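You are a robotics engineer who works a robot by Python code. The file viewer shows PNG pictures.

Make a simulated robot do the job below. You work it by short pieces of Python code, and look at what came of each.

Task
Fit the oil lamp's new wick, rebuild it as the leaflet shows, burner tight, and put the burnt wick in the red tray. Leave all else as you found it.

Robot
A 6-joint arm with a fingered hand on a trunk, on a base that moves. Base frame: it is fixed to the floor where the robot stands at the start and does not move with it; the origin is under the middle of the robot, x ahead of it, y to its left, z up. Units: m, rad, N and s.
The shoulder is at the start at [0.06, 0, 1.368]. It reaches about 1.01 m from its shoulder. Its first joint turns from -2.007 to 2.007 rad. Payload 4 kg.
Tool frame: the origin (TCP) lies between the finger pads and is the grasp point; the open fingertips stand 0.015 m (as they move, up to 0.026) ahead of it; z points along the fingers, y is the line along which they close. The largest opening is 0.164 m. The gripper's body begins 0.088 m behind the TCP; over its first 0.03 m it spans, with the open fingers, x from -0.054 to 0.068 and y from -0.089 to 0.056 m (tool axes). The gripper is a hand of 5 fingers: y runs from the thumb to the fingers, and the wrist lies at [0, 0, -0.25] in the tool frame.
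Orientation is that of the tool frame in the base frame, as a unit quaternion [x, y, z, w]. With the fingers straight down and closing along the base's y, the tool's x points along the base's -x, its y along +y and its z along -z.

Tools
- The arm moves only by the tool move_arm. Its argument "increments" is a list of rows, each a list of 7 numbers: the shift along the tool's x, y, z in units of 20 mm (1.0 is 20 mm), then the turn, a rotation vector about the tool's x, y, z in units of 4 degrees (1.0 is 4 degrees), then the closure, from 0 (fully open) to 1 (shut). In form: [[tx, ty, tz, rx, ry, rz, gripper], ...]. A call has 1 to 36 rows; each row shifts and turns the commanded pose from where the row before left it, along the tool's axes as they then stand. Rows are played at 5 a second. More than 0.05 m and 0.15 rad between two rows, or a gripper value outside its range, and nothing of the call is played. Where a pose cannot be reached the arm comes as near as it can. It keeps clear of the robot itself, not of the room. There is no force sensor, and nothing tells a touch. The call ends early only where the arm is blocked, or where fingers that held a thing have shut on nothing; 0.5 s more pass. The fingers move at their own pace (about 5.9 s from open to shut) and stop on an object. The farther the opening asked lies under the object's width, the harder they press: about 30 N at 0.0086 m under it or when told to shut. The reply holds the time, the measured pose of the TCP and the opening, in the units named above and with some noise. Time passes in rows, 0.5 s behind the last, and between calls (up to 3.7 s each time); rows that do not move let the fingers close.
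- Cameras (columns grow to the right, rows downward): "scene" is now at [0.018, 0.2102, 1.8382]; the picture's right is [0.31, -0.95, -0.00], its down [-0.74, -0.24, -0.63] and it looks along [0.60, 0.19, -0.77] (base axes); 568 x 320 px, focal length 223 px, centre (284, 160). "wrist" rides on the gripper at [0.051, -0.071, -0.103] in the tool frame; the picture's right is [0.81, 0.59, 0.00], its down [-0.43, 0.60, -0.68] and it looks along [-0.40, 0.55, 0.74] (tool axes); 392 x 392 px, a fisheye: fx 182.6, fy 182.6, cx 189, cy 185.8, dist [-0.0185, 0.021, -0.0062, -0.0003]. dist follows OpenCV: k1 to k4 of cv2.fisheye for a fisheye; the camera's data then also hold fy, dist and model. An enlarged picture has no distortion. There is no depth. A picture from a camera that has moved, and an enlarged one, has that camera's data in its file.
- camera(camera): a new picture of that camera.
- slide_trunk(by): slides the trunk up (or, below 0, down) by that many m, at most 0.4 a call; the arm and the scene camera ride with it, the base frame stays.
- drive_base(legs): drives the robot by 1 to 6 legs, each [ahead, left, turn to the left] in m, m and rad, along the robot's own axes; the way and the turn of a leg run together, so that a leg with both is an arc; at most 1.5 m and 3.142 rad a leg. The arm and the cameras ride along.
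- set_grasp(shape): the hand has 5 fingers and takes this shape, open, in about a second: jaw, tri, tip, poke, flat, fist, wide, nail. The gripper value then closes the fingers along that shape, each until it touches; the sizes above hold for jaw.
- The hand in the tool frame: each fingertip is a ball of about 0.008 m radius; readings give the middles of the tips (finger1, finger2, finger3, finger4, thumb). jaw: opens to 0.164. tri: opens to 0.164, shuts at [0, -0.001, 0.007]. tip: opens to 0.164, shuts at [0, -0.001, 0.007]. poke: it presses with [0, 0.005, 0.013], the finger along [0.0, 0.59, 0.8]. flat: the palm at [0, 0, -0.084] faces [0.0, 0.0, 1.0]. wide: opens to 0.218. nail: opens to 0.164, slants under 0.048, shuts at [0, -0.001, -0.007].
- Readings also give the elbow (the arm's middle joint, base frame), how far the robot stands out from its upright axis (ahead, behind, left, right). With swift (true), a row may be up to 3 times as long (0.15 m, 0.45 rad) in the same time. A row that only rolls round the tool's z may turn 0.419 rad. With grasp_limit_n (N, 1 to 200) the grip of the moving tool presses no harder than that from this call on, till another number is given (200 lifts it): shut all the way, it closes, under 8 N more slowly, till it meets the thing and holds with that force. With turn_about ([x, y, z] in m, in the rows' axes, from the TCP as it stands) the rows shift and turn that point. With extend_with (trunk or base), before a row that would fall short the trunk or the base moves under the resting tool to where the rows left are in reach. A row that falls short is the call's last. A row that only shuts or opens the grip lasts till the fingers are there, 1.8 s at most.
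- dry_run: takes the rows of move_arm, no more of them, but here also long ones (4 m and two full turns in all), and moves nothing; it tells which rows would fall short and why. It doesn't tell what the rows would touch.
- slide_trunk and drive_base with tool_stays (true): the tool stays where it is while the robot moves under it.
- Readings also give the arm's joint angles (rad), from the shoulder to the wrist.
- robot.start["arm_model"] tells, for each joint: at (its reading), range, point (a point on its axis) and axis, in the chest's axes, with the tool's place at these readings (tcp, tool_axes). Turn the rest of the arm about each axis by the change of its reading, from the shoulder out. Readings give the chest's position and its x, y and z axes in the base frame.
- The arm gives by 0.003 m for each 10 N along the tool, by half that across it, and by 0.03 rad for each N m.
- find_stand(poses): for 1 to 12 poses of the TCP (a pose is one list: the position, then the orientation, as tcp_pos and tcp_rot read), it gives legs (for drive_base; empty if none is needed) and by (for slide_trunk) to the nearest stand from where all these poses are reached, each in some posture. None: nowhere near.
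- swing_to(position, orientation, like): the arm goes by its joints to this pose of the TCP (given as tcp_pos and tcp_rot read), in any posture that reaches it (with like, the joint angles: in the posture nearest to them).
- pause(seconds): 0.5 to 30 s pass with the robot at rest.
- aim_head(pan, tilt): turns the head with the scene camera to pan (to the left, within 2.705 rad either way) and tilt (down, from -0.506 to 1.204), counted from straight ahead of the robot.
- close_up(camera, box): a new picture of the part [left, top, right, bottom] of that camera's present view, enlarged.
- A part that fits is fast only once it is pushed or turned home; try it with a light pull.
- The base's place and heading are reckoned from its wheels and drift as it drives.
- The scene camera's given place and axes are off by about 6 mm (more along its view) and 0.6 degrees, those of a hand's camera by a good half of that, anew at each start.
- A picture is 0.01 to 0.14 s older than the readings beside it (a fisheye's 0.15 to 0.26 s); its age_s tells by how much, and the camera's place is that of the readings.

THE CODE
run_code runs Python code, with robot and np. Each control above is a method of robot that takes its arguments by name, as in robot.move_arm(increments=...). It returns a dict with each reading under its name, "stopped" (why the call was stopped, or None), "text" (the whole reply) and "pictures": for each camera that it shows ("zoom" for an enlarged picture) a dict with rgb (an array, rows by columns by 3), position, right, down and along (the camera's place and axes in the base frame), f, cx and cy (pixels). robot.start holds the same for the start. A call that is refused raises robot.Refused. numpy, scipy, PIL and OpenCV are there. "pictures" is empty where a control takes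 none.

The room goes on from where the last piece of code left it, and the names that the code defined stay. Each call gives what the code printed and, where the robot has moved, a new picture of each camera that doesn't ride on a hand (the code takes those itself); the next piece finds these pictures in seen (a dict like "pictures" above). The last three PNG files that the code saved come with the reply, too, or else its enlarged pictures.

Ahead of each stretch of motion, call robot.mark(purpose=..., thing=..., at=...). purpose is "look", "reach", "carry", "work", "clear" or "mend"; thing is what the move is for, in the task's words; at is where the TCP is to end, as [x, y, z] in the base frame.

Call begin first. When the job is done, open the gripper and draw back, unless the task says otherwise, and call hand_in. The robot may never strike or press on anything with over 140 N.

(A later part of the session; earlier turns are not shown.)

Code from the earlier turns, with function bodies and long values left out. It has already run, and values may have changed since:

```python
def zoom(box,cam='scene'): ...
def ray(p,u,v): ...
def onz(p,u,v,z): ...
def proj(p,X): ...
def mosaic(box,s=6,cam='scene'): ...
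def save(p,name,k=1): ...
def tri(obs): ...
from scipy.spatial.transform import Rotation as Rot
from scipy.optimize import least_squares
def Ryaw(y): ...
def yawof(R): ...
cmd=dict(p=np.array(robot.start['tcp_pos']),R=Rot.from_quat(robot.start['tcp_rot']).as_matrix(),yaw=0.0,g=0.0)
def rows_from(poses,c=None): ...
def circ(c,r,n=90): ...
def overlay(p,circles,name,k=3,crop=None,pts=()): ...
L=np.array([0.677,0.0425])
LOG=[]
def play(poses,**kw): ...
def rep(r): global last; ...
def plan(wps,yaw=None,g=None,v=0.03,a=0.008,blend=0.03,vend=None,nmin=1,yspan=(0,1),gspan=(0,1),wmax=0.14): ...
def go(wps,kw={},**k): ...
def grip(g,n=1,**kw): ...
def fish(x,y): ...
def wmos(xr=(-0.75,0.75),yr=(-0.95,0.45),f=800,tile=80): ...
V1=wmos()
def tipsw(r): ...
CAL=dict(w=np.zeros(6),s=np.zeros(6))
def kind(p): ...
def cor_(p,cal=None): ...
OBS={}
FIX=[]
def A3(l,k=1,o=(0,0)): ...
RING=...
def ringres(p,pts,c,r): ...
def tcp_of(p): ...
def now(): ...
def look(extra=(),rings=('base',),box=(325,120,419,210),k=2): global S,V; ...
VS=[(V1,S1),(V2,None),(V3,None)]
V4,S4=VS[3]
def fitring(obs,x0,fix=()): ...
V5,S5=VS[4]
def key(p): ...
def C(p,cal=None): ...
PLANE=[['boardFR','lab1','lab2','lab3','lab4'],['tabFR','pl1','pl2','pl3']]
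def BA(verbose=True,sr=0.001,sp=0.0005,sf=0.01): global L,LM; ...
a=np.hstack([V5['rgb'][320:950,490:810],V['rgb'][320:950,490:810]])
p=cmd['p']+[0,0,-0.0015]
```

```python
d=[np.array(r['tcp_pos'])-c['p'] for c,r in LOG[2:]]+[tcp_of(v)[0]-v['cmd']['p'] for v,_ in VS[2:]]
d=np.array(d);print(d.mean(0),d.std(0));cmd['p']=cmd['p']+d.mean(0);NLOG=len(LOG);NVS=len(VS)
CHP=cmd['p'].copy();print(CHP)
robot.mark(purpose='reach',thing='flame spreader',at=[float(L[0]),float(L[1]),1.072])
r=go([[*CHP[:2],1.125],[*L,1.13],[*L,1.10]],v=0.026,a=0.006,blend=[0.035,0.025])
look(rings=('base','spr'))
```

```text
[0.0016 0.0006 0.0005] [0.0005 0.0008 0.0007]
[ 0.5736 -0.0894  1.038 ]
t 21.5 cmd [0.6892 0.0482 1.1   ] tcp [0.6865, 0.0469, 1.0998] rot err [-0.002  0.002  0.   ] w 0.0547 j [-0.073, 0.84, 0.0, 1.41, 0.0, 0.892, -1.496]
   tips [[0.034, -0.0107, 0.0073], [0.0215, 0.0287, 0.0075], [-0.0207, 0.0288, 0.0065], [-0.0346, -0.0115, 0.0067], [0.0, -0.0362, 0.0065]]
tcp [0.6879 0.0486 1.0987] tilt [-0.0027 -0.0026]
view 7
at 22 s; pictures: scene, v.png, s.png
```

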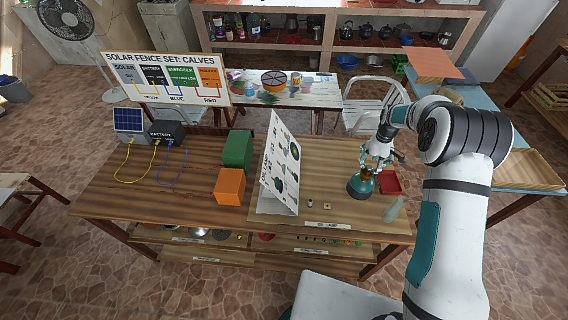

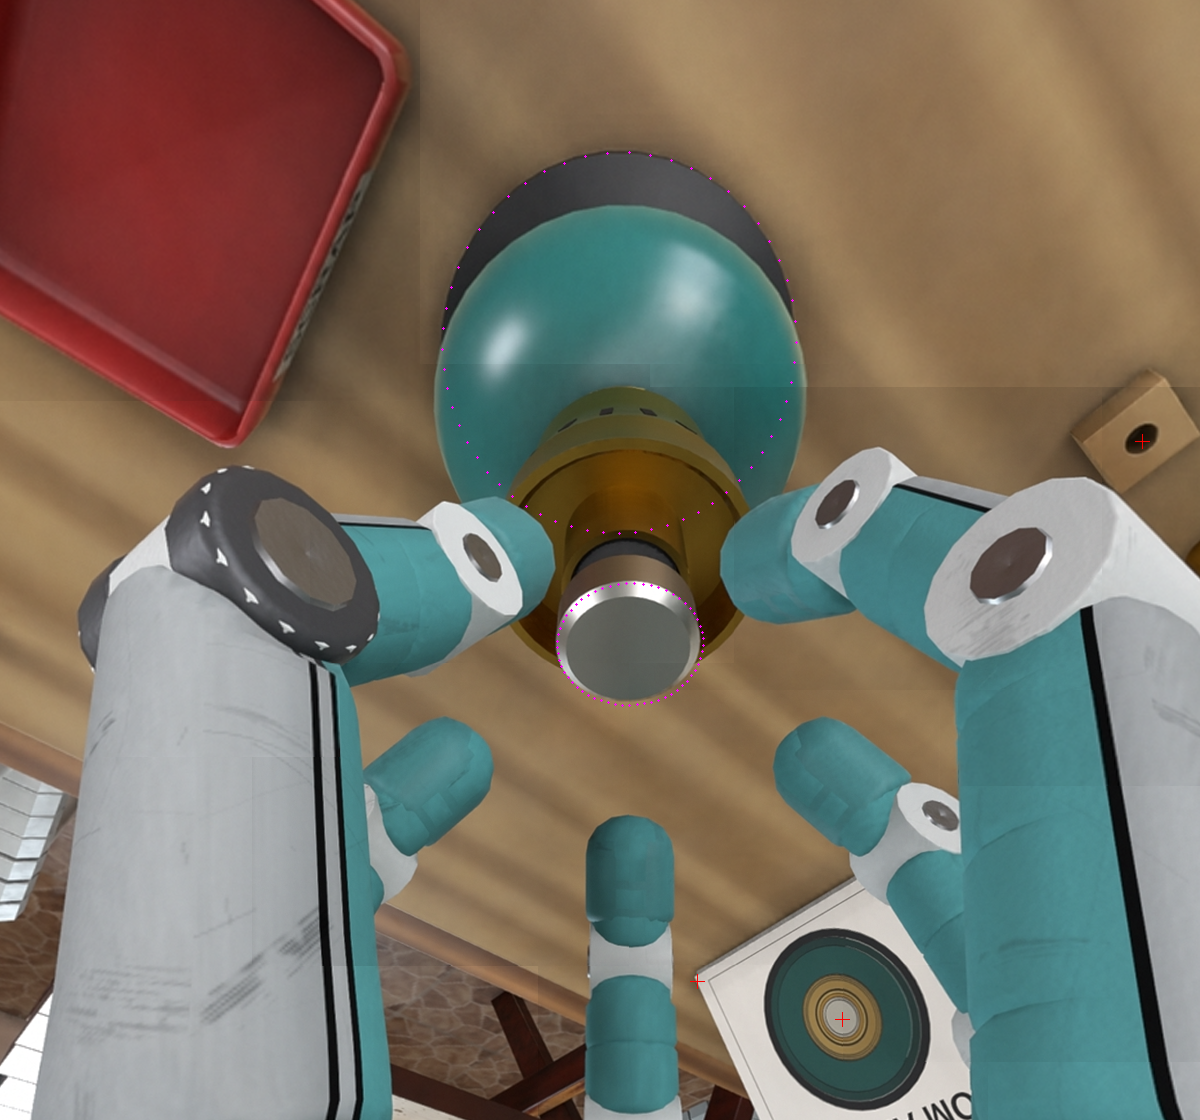

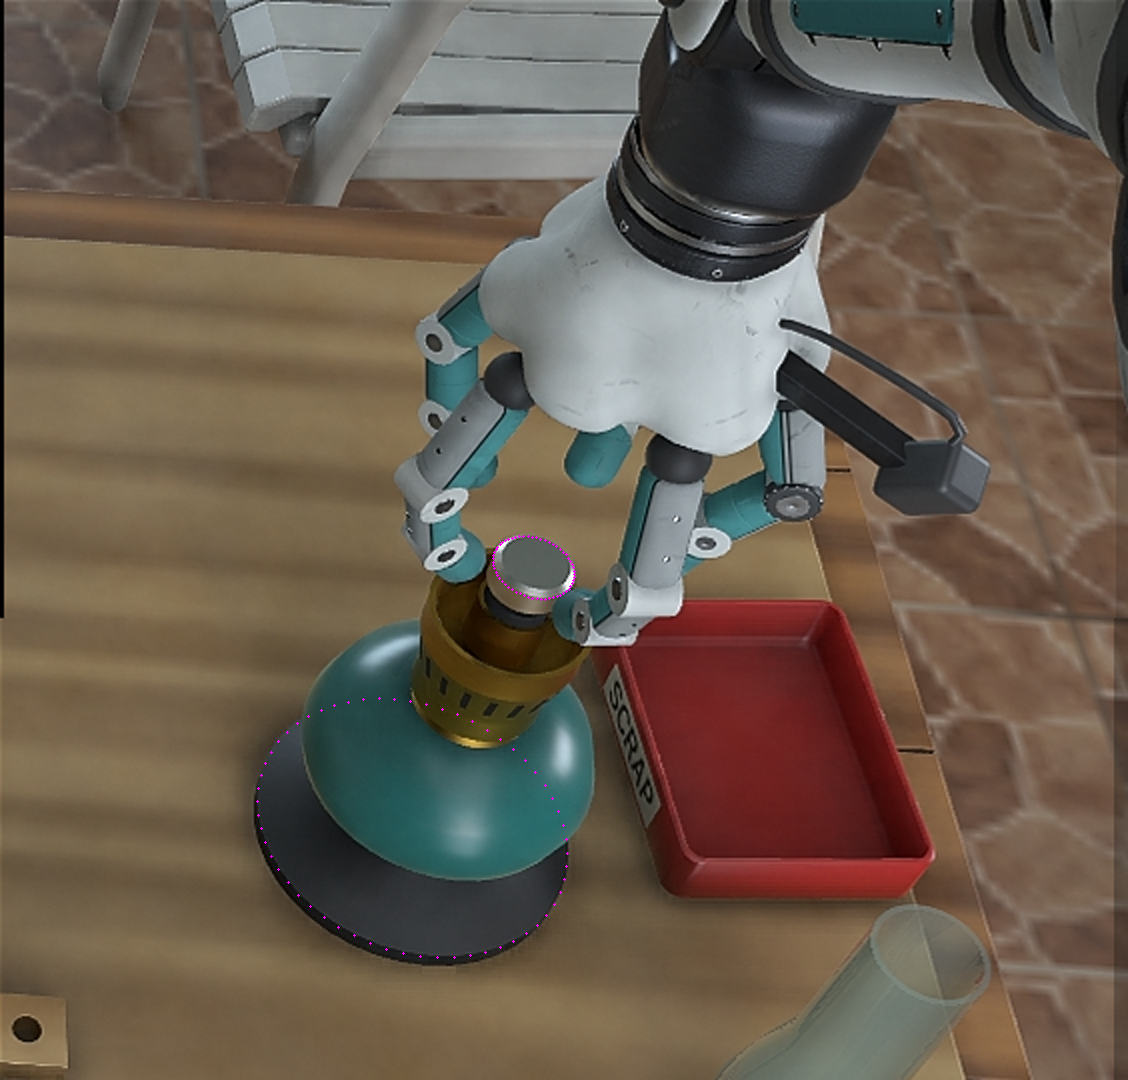

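```python
V8,S8=VS[7]
o=(120,130)
RING['spr'][2]+=[(V8,A3([(557,642),(630,581),(701,641),(630,703)]),1),(S5,A3([(463,195),(747,265),(630,338)],7,o),0.7)]
RING['sprtop']=[1.073,0.012,[(V8,A3([(566,648),(630,596),(692,648),(630,700)]),1),(S5,A3([(490,190),(725,240),(630,305),(585,120)],7,o),0.7)]]
RING['gal']=[1.042,0.03,[(V8,A3([(622,437),(520,486),(730,490),(545,655),(720,649)]),1.5),(S5,A3([(580,622),(236,340),(822,460),(440,165)],7,o),0.7),(V4,A3([(125,540),(510,146),(885,530)],4,(500,270)),1)]]
RING['galin']=[1.042,0.027,[(V8,A3([(622,450)]),1.5),(S5,A3([(580,604),(260,345),(797,460),(440,187)],7,o),0.7),(V4,A3([(157,540),(510,181),(852,530)],4,(500,270)),1)]]
OBS['hole']+=[(V8,1141.5,439,1)];OBS['above']+=[(V8,842,1018,1)];OBS['leafB']+=[(V8,696,975,2)]
s=BA(False)
print('head bottom',fitring([(S5,A3([(620,400),(520,372)],7,o)),(V8,[(625,555)])],[*L,1.06,0.014],fix=(0,1,3)))
print('band bottom',fitring([(S5,A3([(560,702),(400,665)],7,o))],[*L,1.03,RING['gal'][1]],fix=(0,1,3)))
print('burner bottom',fitring([(S5,A3([(400,868),(170,660),(545,825)],7,o)),(V8,[(622,387)])],[*L,1.0,0.024],fix=(0,1)))
print('tube top',fitring([(S5,A3([(560,470),(415,320),(670,410)],7,o))],[*L,1.045,0.015],fix=(0,1)))
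```

```text
cost 43.88504385092658 max 4.425583069445843 
w [ 0.0058 -0.0068  0.0005 -0.0056 -0.0013  0.0004] [0.0017 0.0019 0.0022 0.0004 0.0005 0.001 ] 
s [-0.0023 -0.0054  0.0033 -0.0024 -0.0023  0.0022] 
L [0.6894 0.0483] [0.0006 0.0006] f [0.0019 0.0029] [0.0038 0.0066]
chim [1.198  0.0186] [0.0008 0.0001]
base [0.8983 0.0619] [0.0016 0.0005]
spr [1.0707 0.0141] [0.001  0.0001]
sprtop [1.0726 0.012 ] [0.001  0.0001]
gal [1.0428 0.0296] [0.0011 0.0002]
galin [1.0425 0.0272] [0.0011 0.0002]
lab2 [0.4917 0.0649 0.8913] [0.001  0.0009 0.0015]
hole [0.5469 0.1803 0.9025] [0.001  0.001  0.0015]
wicktop [0.529  0.2584 0.9411] [0.0011 0.0012 0.0015]
head bottom (array([0.6894, 0.0483, 1.0606, 0.014 ]), 0.51)
band bottom (array([0.6894, 0.0483, 1.0286, 0.0296]), 0.34)
burner bottom (array([0.6894, 0.0483, 0.9846, 0.0212]), 0.81)
tube top (array([0.6894, 0.0483, 1.0468, 0.0133]), 0.32)
at 22 s; pictures: none, as the robot has not moved
```

```python
def tcp_best(p):
    t,R=tcp_of(p);d=CAL['d'].get(key(p),np.zeros(6));return t+d[3:]+np.cross(d[:3],t-p['position'])
print(tcp_best(V8));cmd['p']=tcp_best(V8)
r=go([[*L,1.0725]],g=0.75,v=0.01,a=0.004)
print(now())
r=grip(1.0,2,grasp_limit_n=15)
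look(rings=('spr','sprtop','gal'))
```

```text
[0.6879 0.0489 1.0991]
t 23.0 cmd [0.6894 0.0483 1.0725] tcp [0.6904, 0.047, 1.0733] rot err [-0.002  0.002  0.   ] w 0.041 j [-0.073, 0.888, 0.0, 1.396, 0.0, 0.857, -1.497]
   tips [[0.0242, -0.0072, 0.0053], [0.0141, 0.0197, 0.0058], [-0.0147, 0.0219, 0.0044], [-0.0251, -0.0084, 0.0053], [0.0001, -0.0259, 0.0049]]
[0.6896 0.0489 1.0739]
t 24.8 cmd [0.6894 0.0483 1.0725] tcp [0.6895, 0.0462, 1.0728] rot err [-0.002  0.004  0.   ] w 0.0216 j [-0.073, 0.892, 0.0, 1.393, 0.0, 0.857, -1.497]
   tips [[0.0181, -0.0064, 0.0066], [0.0108, 0.0163, 0.0067], [-0.0107, 0.0146, 0.0065], [-0.0168, -0.006, 0.0053], [0.0007, -0.0179, 0.0069]]
tcp [0.6909 0.0483 1.0731] tilt [-0.0041 -0.0014]
view 8
at 25 s; pictures: scene, v.png, s.png
```

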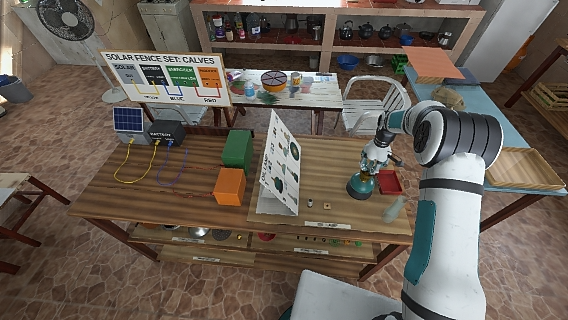

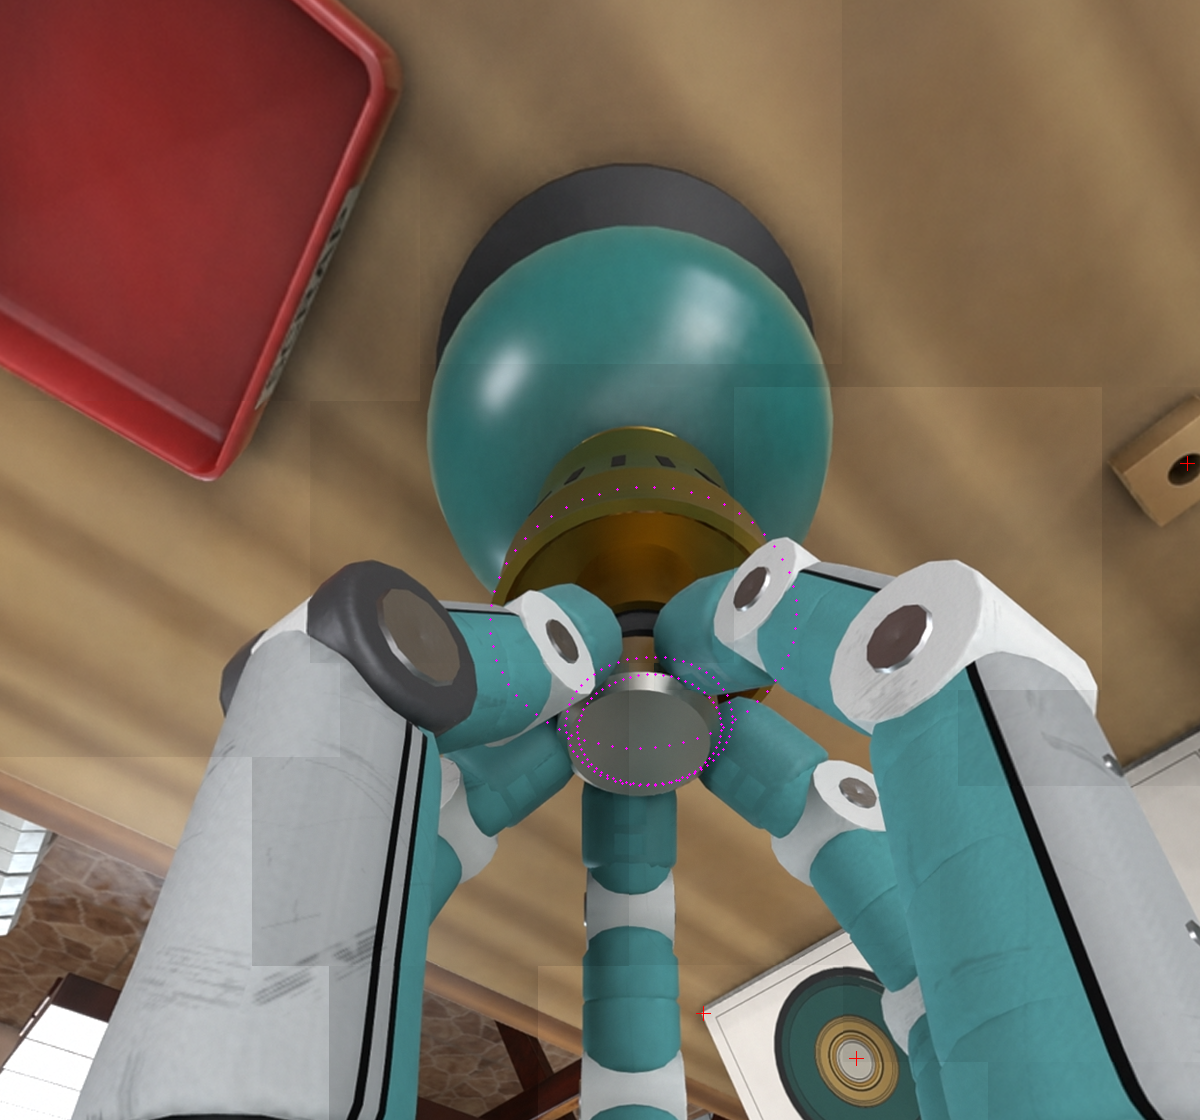

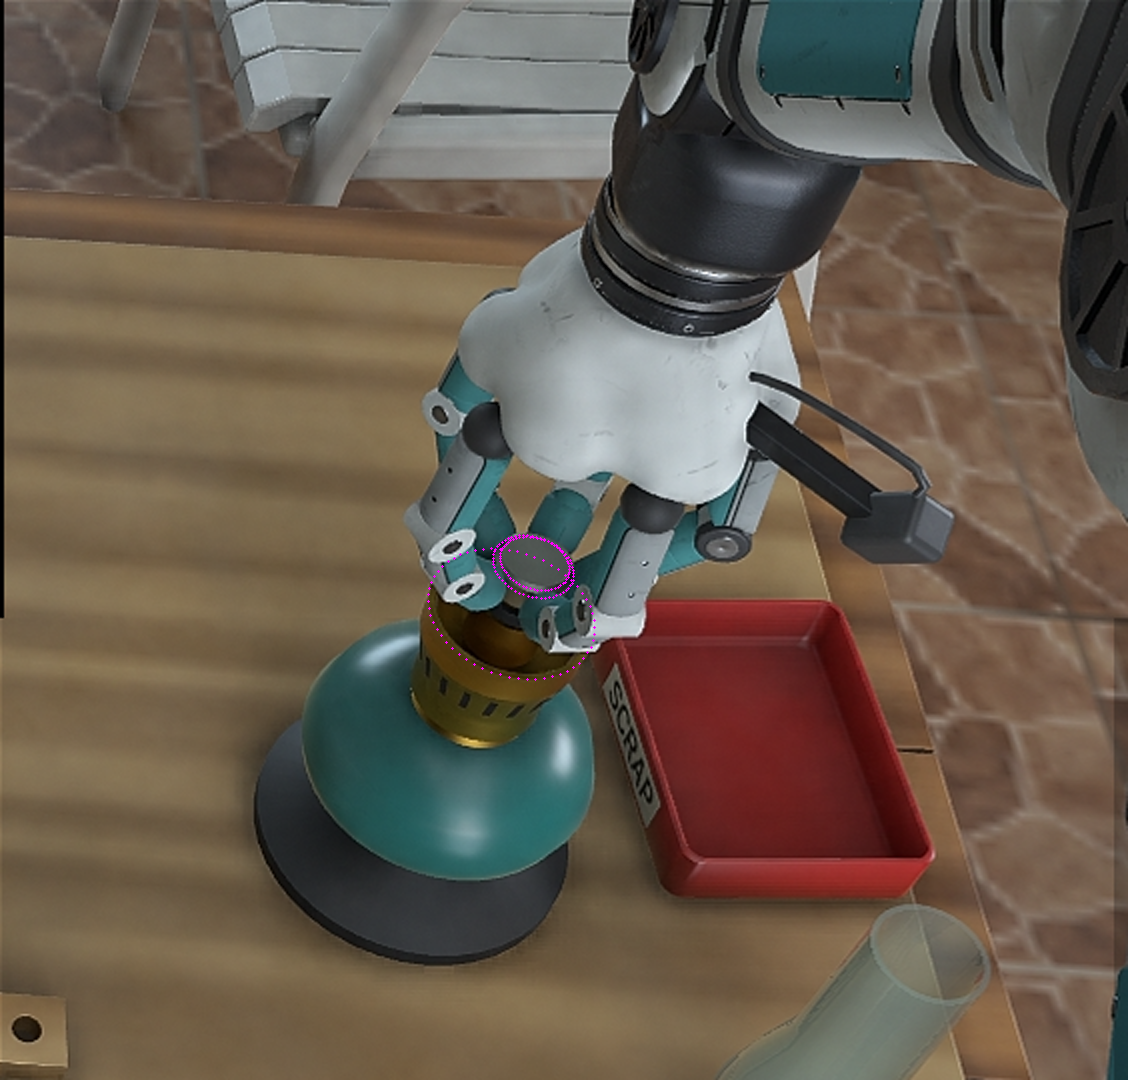

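```python
V9,S9=VS[8]
SPG=cmd['p'].copy()
robot.mark(purpose='work',thing='flame spreader',at=[float(L[0]),float(L[1]),1.12])
r=go([cmd['p']+[0,0,0.048]],v=0.009,a=0.002)
look(rings=('gal',))
save(S['rgb'][180:400,170:390],'a.png',5)
```

```text
t 27.1 cmd [0.6894 0.0483 1.1205] tcp [0.6906, 0.0474, 1.1216] rot err [-0.002  0.002  0.   ] w 0.0216 j [-0.073, 0.81, 0.0, 1.403, 0.0, 0.929, -1.497]
   tips [[0.0181, -0.0064, 0.0066], [0.0108, 0.0163, 0.0067], [-0.0107, 0.0146, 0.0065], [-0.0173, -0.0048, 0.005], [0.0007, -0.0179, 0.0069]]
tcp [0.6891 0.0484 1.1208] tilt [-0.004  -0.0025]
view 9
at 27 s; pictures: scene, v.png, s.png, a.png
```

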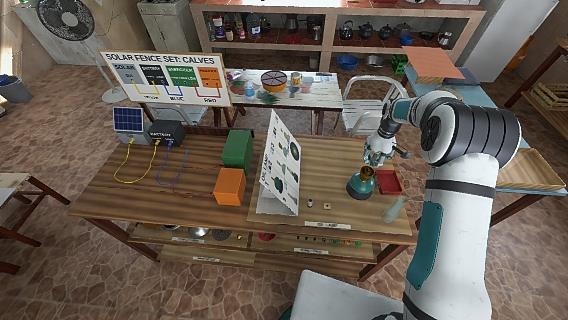

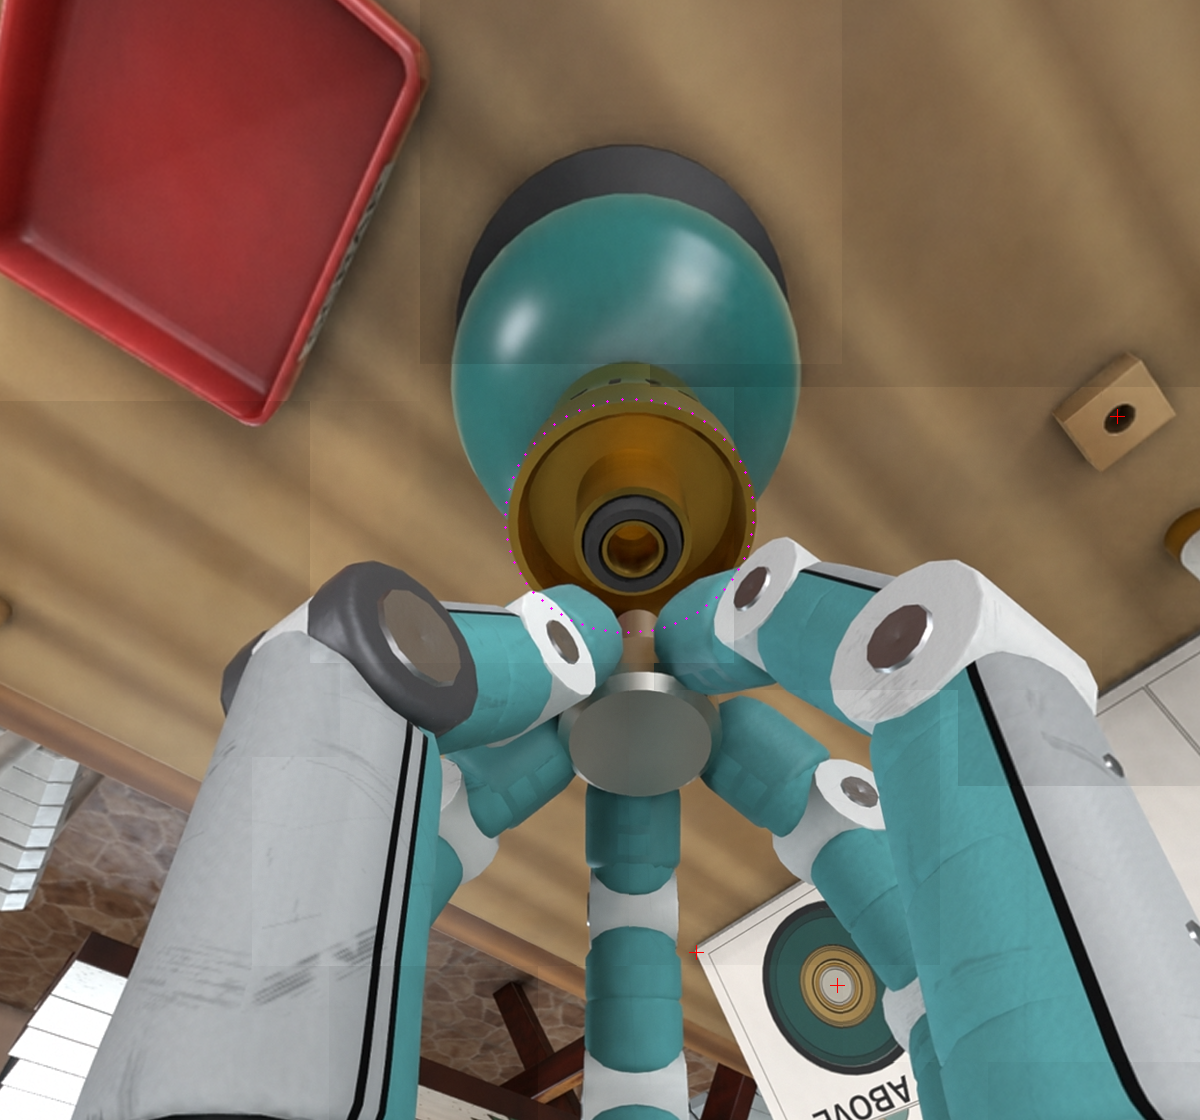

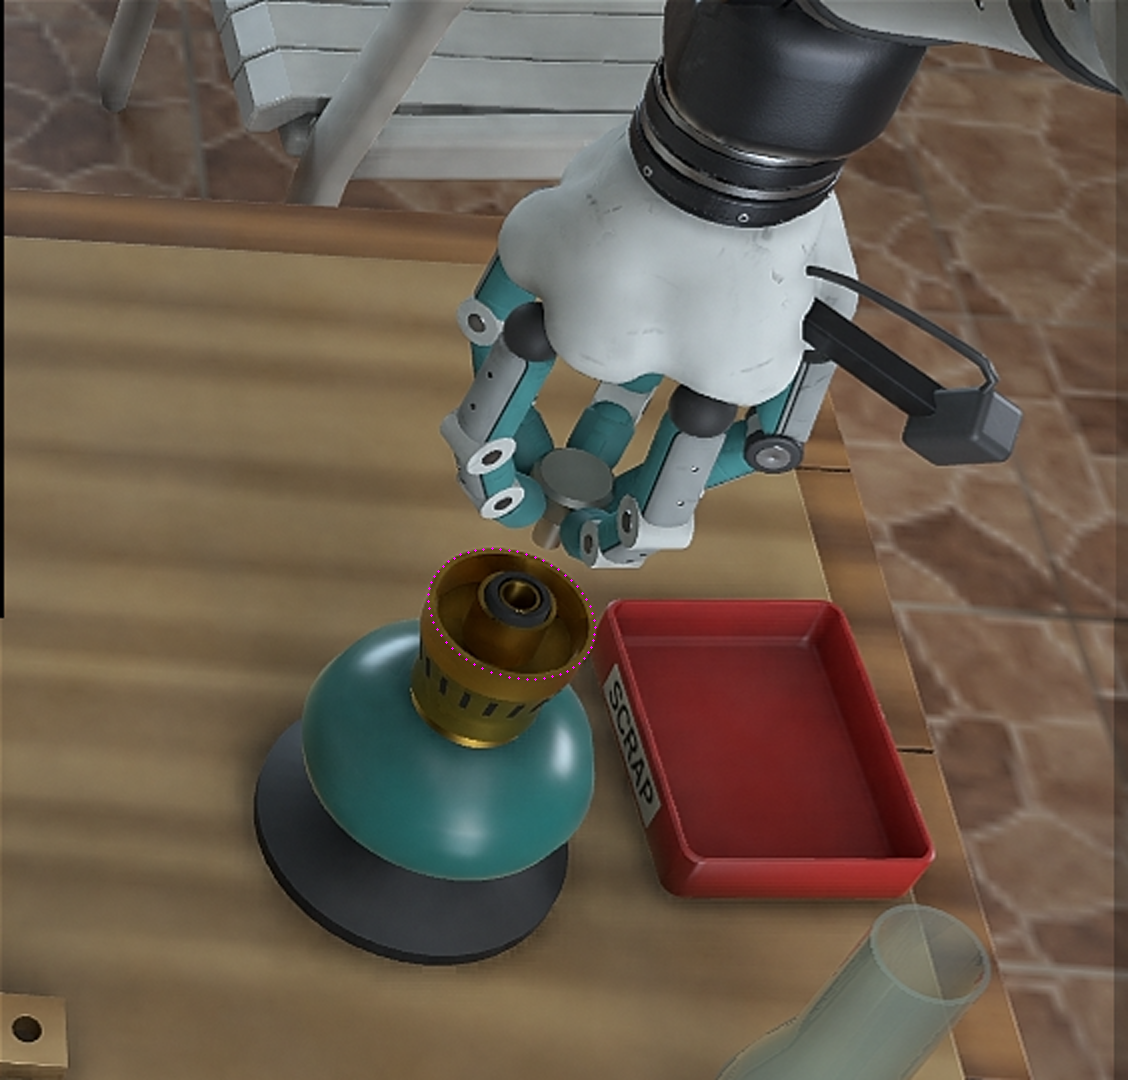

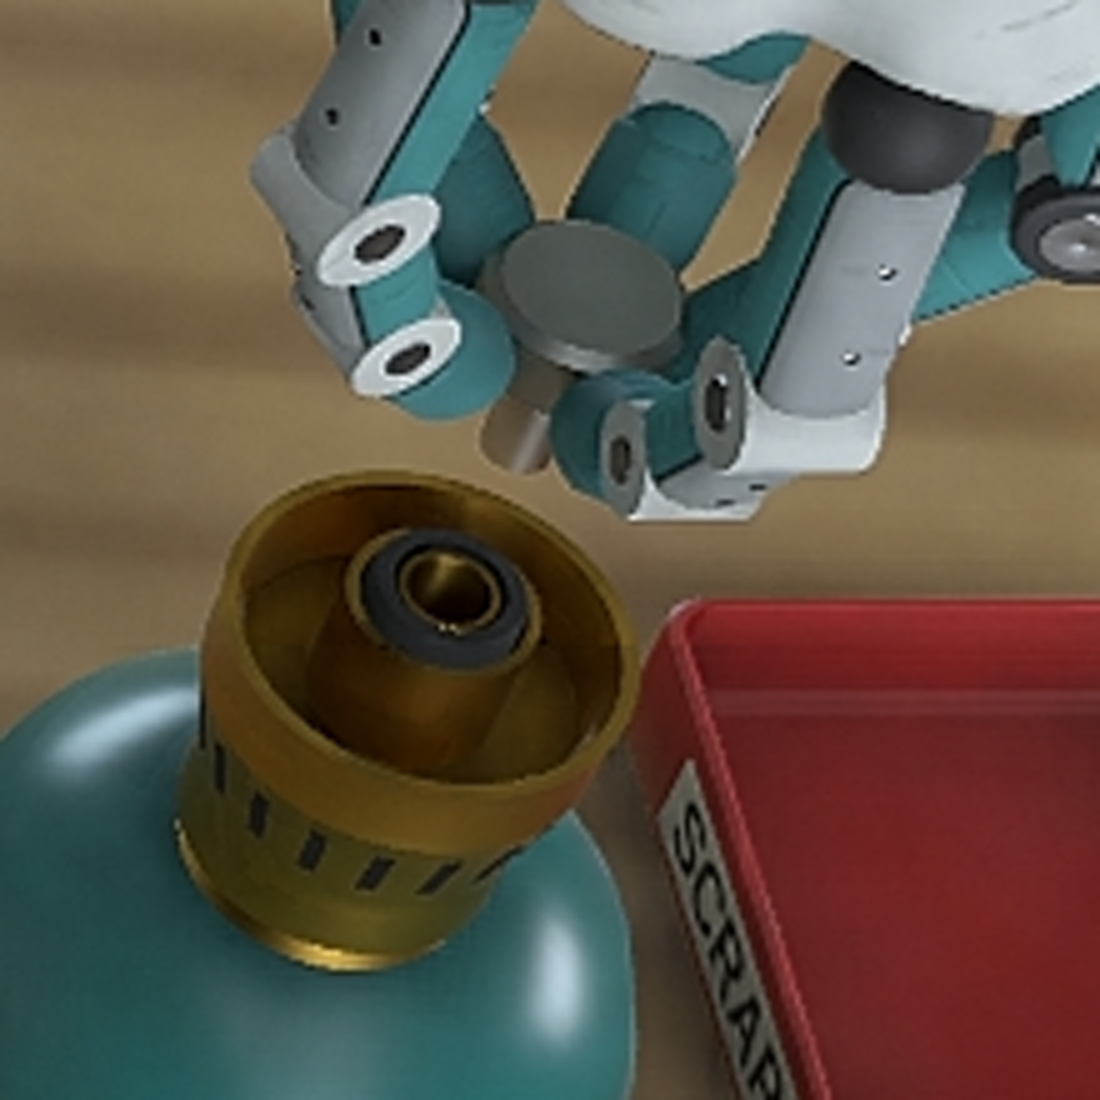

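```python
V10,S10=VS[9];o=(170,180)
save(V10['rgb'][380:640,500:760],'b.png',4)
RING['sprtop'][2]+=[(V9,A3([(570,742),(640,689),(711,742),(640,796)]),1)]
RING['gal'][2]+=[(V10,A3([(632,399),(508,520),(755,518)]),1),(V9,A3([(637,497)]),1.5)]
RING['galin'][2]+=[(V10,A3([(632,410),(518,520),(745,518)]),1),(V9,A3([(637,512)]),1)]
RING['base'][2]+=[(V10,A3([(626,145)]),1.5),(V9,A3([(628,164)]),1.5),(V8,A3([(620,151)]),1.5)]
RING['tube']=[1.052,0.007,[(V10,A3([(602,549),(633,521),(664,549),(633,577)]),1),(S10,A3([(397,578),(501,600),(440,550),(455,632)],5,o),0.7)]]
OBS['hole']+=[(V10,1119,419,1),(V9,1185,468.5,1.5)];OBS['above']+=[(V10,837,985,1),(V9,854,1060,1)]
s=BA(False)
print(tcp_best(V9),tcp_best(V10))
print('wick top',fitring([(V10,[(583,547),(683,547),(633,591)]),(S10,A3([(366,570),(530,605),(440,527)],5,o))],[*L,1.05,0.011],fix=(0,1)))
print('floor',fitring([(S10,A3([(300,562),(577,700),(246,600)],5,o)),(V10,[(530,505),(733,500)])],[*L,1.03,0.0272],fix=(0,1,3)))
ax=L+(tcp_best(V10)-tcp_best(V9))[:2]
print('pin tip',fitring([(S10,A3([(480,440),(495,463),(522,472),(548,460)],5,o))],[*ax,1.085,0.005],fix=(0,1)))
print('hole',fitring([(V10,[(1104,424),(1135,413),(1122,403),(1116,435)]),(S10,A3([(12,1028),(42,1029),(27,1016),(27,1042)],2))],[*LM['hole'],0.006]))
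```

```text
cost 55.46599179922613 max 4.658669932380259 
w [ 0.0054 -0.0068  0.0003 -0.0056 -0.0014  0.0004] [0.0017 0.0019 0.0022 0.0004 0.0005 0.0009] 
s [-0.0021 -0.0059  0.0034 -0.0018 -0.0024  0.0025] 
L [0.6894 0.0484] [0.0005 0.0006] f [0.0022 0.0029] [0.0037 0.0066]
chim [1.198  0.0186] [0.0008 0.0001]
base [0.8983 0.0617] [0.0016 0.0005]
spr [1.0709 0.0141] [0.0009 0.0001]
sprtop [1.073  0.0119] [0.0009 0.0001]
gal [1.0428 0.0296] [0.001  0.0002]
galin [1.0427 0.0272] [0.001  0.0001]
tube [1.0539 0.0071] [0.001  0.0001]
lab2 [0.492  0.0651 0.8914] [0.001  0.0009 0.0015]
hole [0.5471 0.1805 0.9029] [0.001  0.0009 0.0015]
wicktop [0.5292 0.2585 0.9412] [0.0011 0.0012 0.0015]
[0.6888 0.048  1.0723] [0.6895 0.0482 1.121 ]
wick top (array([0.6894, 0.0484, 1.0528, 0.0115]), 0.72)
floor (array([0.6894, 0.0484, 1.0237, 0.0272]), 2.42)
pin tip (array([0.69  , 0.0486, 1.0873, 0.0048]), 0.05)
hole (array([0.5475, 0.1801, 0.9045, 0.0058]), 0.69)
at 27 s; pictures: b.png
```

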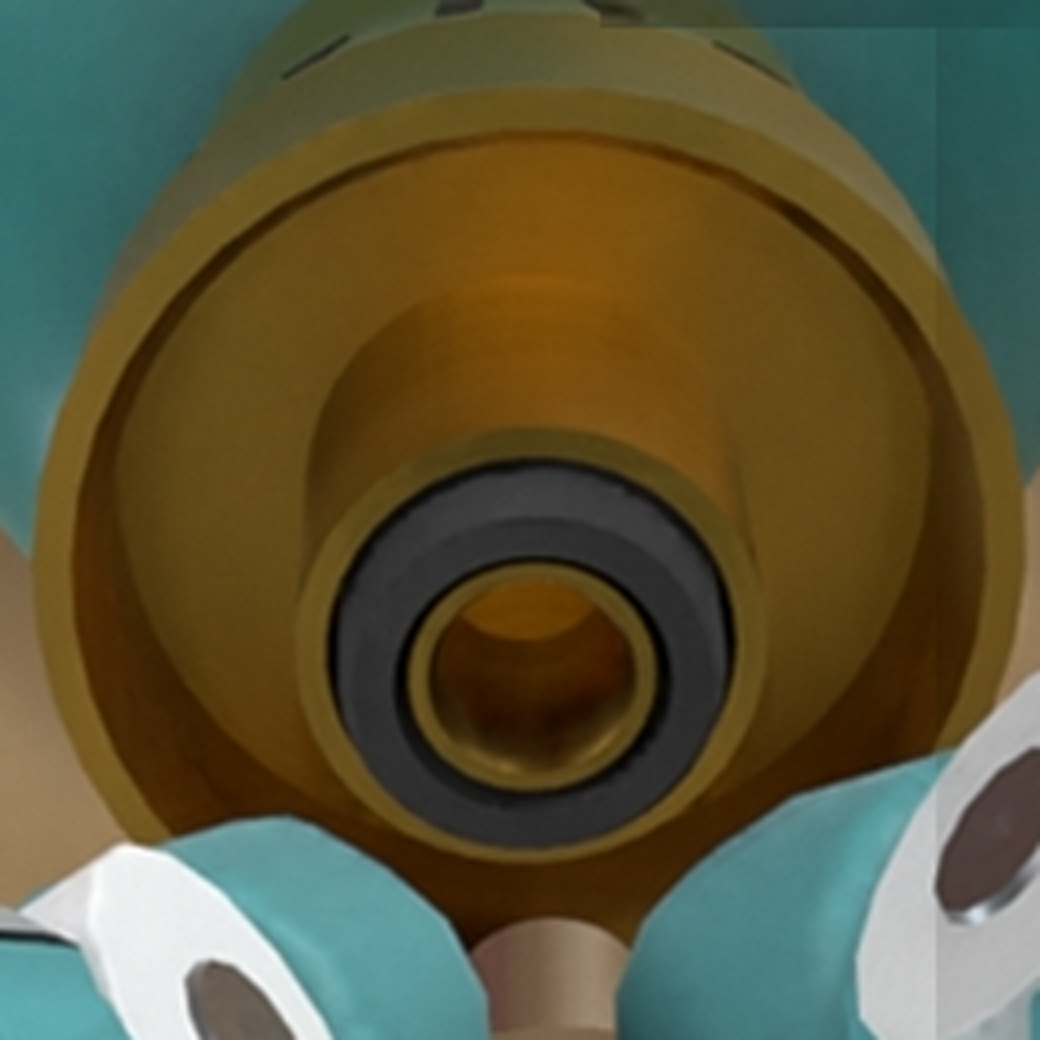

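```python
cmd['p']=tcp_best(V10)
B=np.array([0.5467,0.1800])
robot.mark(purpose='carry',thing='flame spreader',at=[0.5467,0.18,0.927])
r=go([[0.62,0.112,1.115],[*B,1.02],[*B,0.9425]],v=0.028,a=0.006,blend=[0.05,0.05])
look(extra=[(LM['hole'],0.0058)],box=(285,165,379,225),k=2)
u,v=proj(C(S),LM['hole']).astype(int);print(u,v)
overlay(C(S),[(LM['hole'],0.0058),(LM['hole']+[0,0,0.0059],0.0048)],'s.png',8,(u-60,v-90,u+70,v+40))
```

```text
t 30.5 cmd [0.5467 0.18   0.9425] tcp [0.5483, 0.1787, 0.9418] rot err [-0.002  0.002  0.   ] w 0.0209 j [-0.349, 0.949, 0.0, 1.749, 0.002, 0.443, -1.223]
   tips [[0.0187, -0.0065, 0.0066], [0.0123, 0.0157, 0.0067], [-0.0111, 0.0148, 0.0065], [-0.0173, -0.0052, 0.0057], [0.0007, -0.0179, 0.0069]]
tcp [0.5483 0.1792 0.9419] tilt [-0.0044 -0.0024]
view 10
253 245
at 31 s; pictures: scene, v.png, s.png
```

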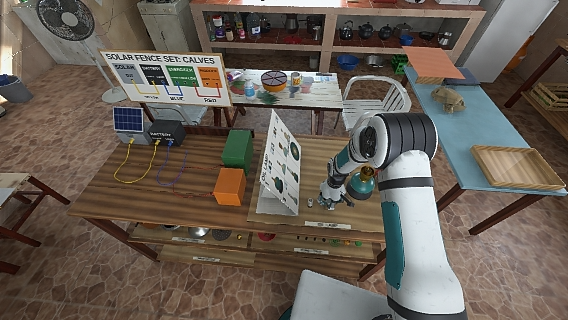

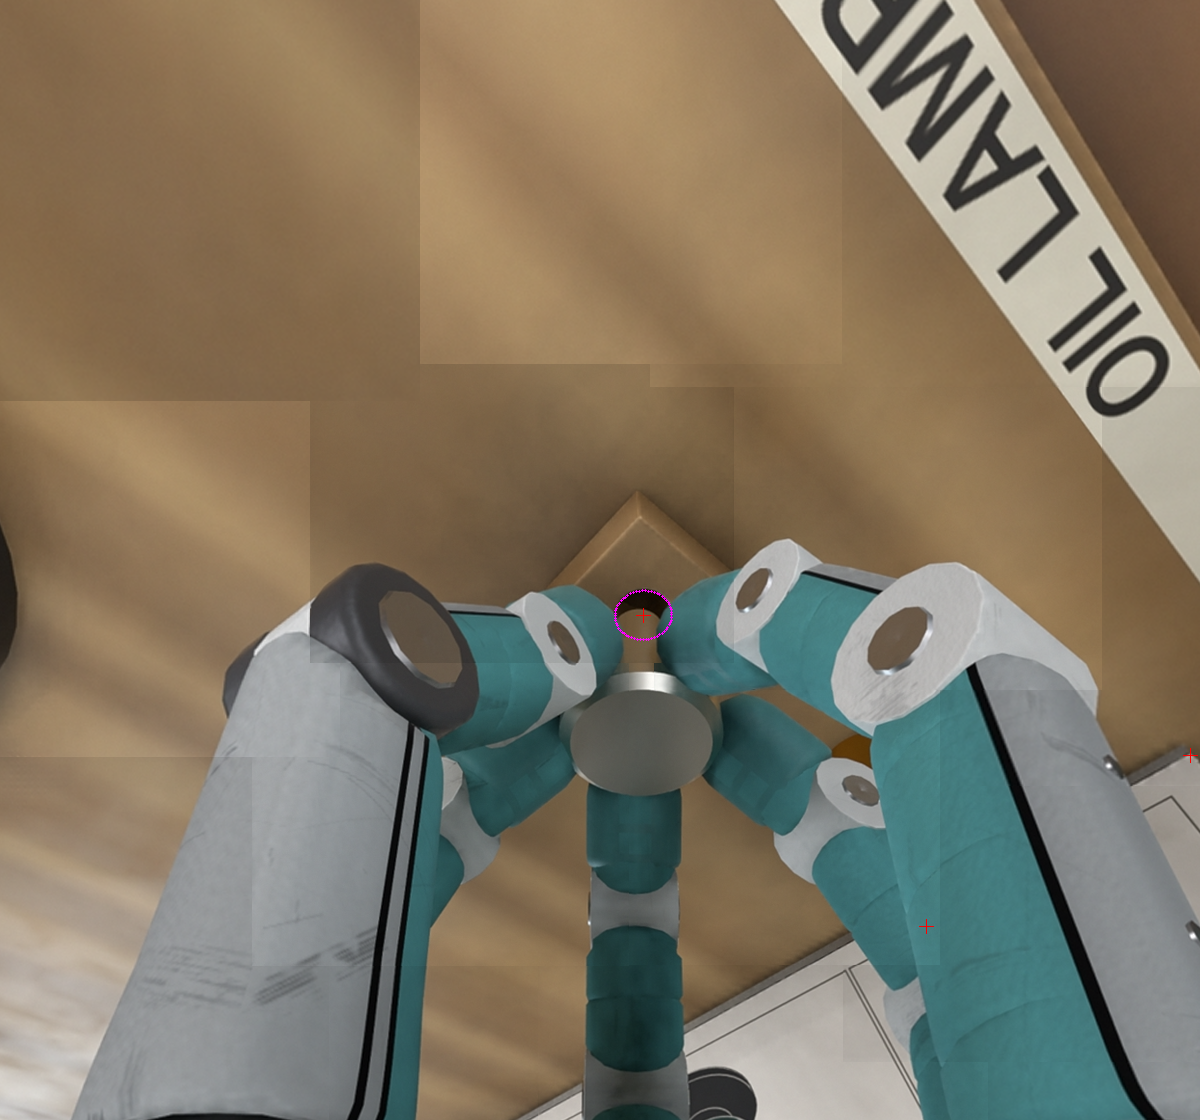

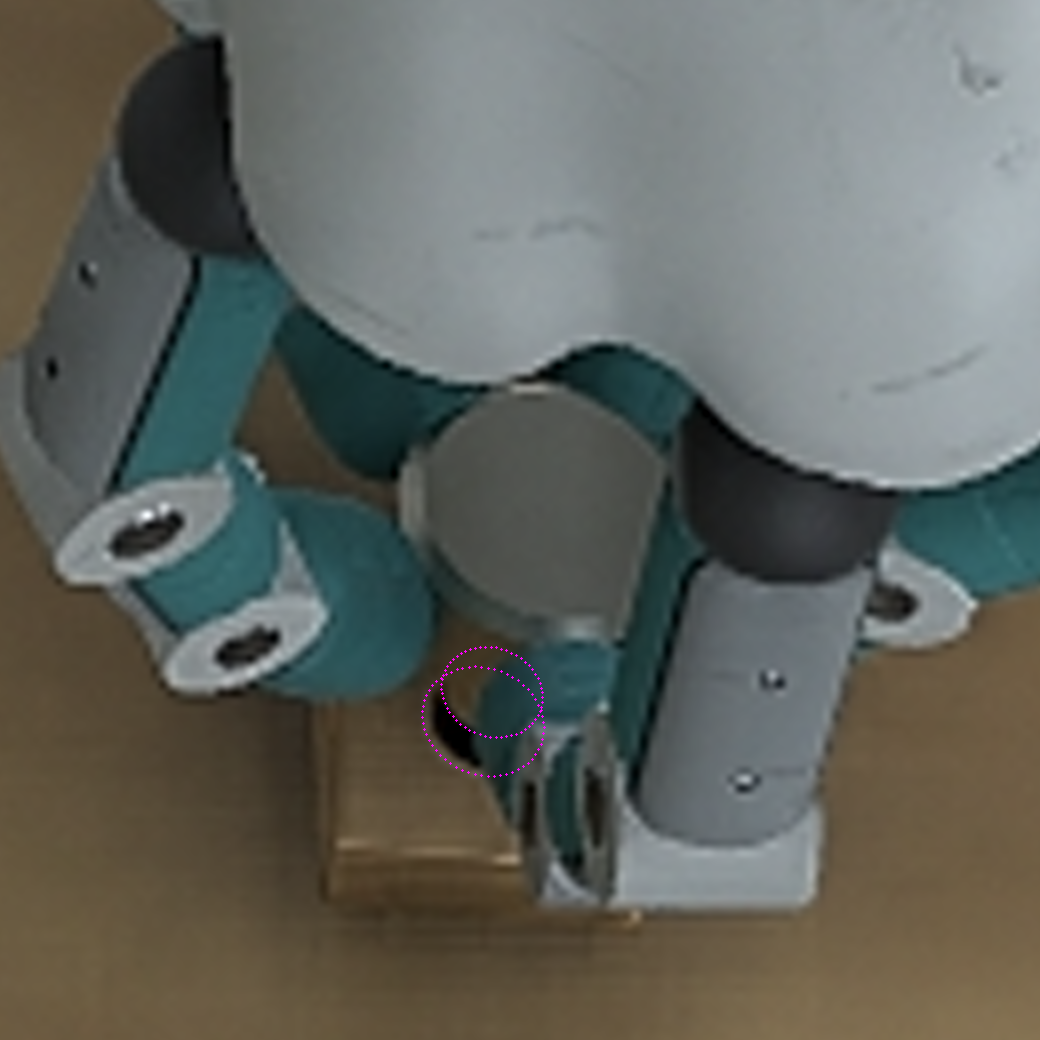

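```python
V11,S11=VS[10]
print(proj(C(V11),circ([*LM['hole'][:2],0.9082],0.005)).min(0),proj(C(V11),[*LM['hole'][:2],0.9082]))
p=cmd['p']+[-0.0011,0.0001,0]
r=go([p+[0,0,-0.002],p+[0,0,-0.0145]],v=0.003,a=0.0015,blend=0.001)
look(box=(285,165,379,225),k=2)
save(np.hstack([V11['rgb'][460:820,490:800],V['rgb'][460:820,490:800]]),'v.png',2)
```

```text
[619.3617 608.3256] [644.4706 630.1335]
t 32.1 cmd [0.5456 0.1801 0.928 ] tcp [0.5469, 0.1798, 0.9289] rot err [-0.002  0.002  0.   ] w 0.0216 j [-0.351, 0.981, 0.0, 1.735, 0.0, 0.426, -1.22]
   tips [[0.0187, -0.0065, 0.0066], [0.0123, 0.0157, 0.0067], [-0.0111, 0.0148, 0.0065], [-0.0173, -0.0052, 0.0057], [-0.0001, -0.0181, 0.0059]]
tcp [0.5472 0.1797 0.9285] tilt [-0.0035 -0.0013]
view 11
at 32 s; pictures: scene, s.png, v.png
```

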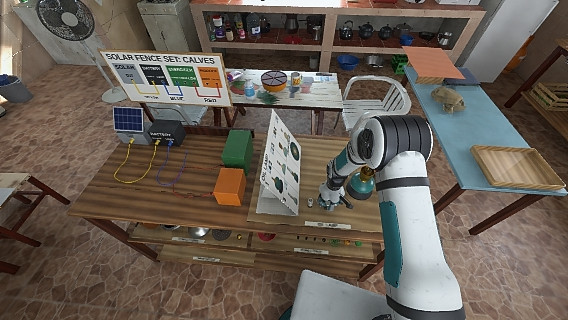

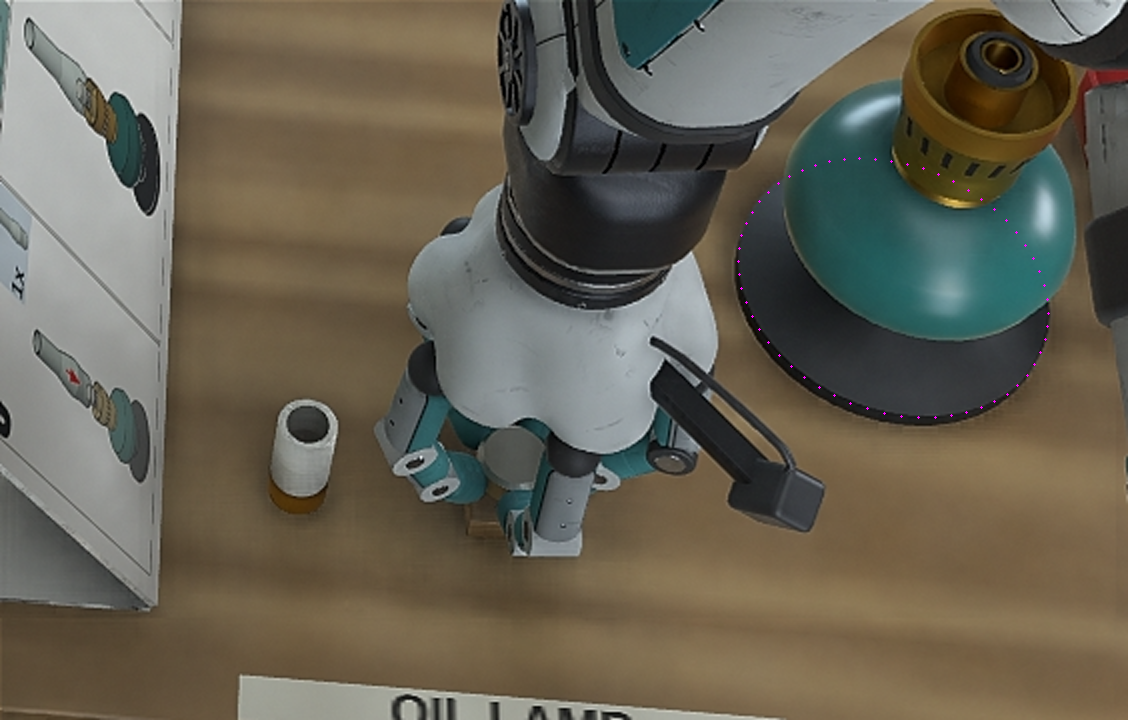

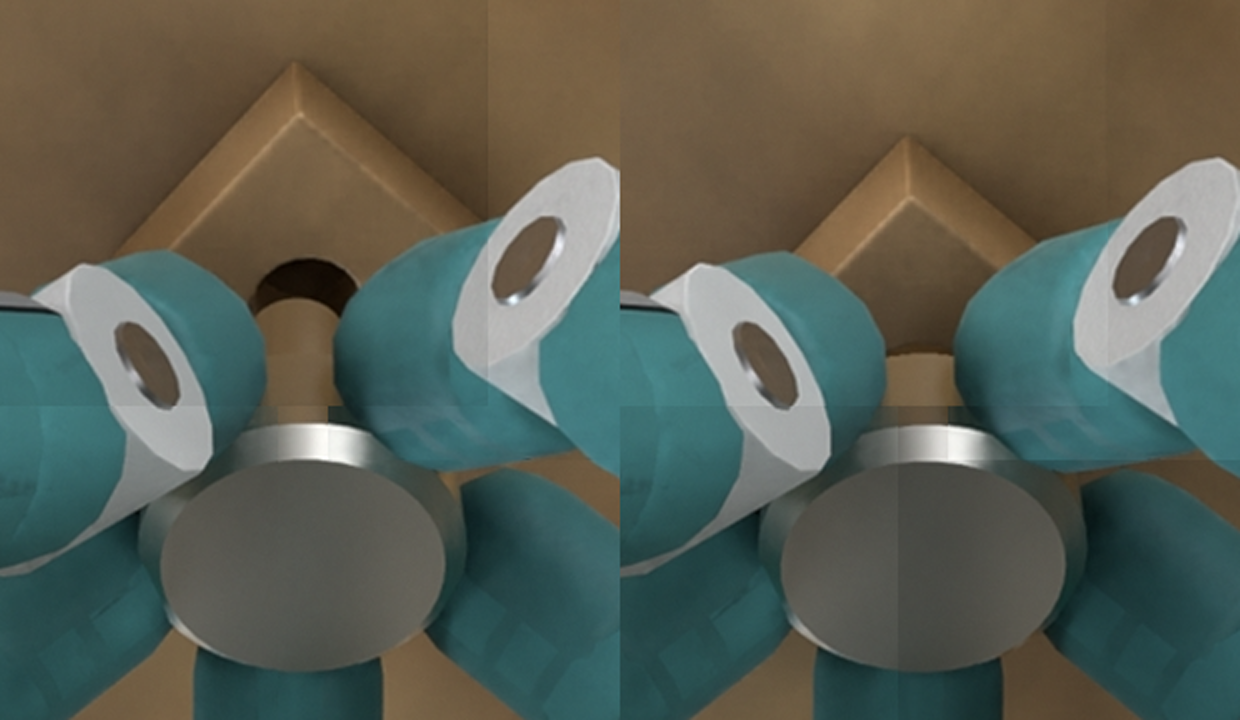

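```python
p=cmd['p']+[0,0,-0.002]
r=play([(p,0,1.0),(p,0,1.0)])
robot.mark(purpose='clear',thing='flame spreader',at=[float(x) for x in p])
r=grip(0.74)
SPB=p.copy()
look(box=(285,165,379,225),k=2)
```

```text
t 33.0 cmd [0.5456 0.1801 0.926 ] tcp [0.5458, 0.1797, 0.9273] rot err [-0.002  0.002  0.   ] w 0.0213 j [-0.351, 0.984, 0.0, 1.735, 0.002, 0.424, -1.22]
   tips [[0.0187, -0.0065, 0.0066], [0.01, 0.0158, 0.0073], [-0.0111, 0.0148, 0.0065], [-0.0173, -0.0052, 0.0057], [0.0, -0.0183, 0.0073]]
t 34.4 cmd [0.5456 0.1801 0.926 ] tcp [0.5455, 0.1784, 0.9266] rot err [-0.002  0.002  0.   ] w 0.0432 j [-0.351, 0.986, 0.0, 1.733, 0.0, 0.422, -1.22]
   tips [[0.029, -0.0089, 0.0056], [0.0174, 0.0246, 0.0071], [-0.0177, 0.0243, 0.0062], [-0.0278, -0.009, 0.0075], [0.0, -0.0309, 0.0057]]
tcp [0.5471 0.1805 0.927 ] tilt [-0.0033 -0.003 ]
view 12
at 34 s; pictures: scene, v.png, s.png
```

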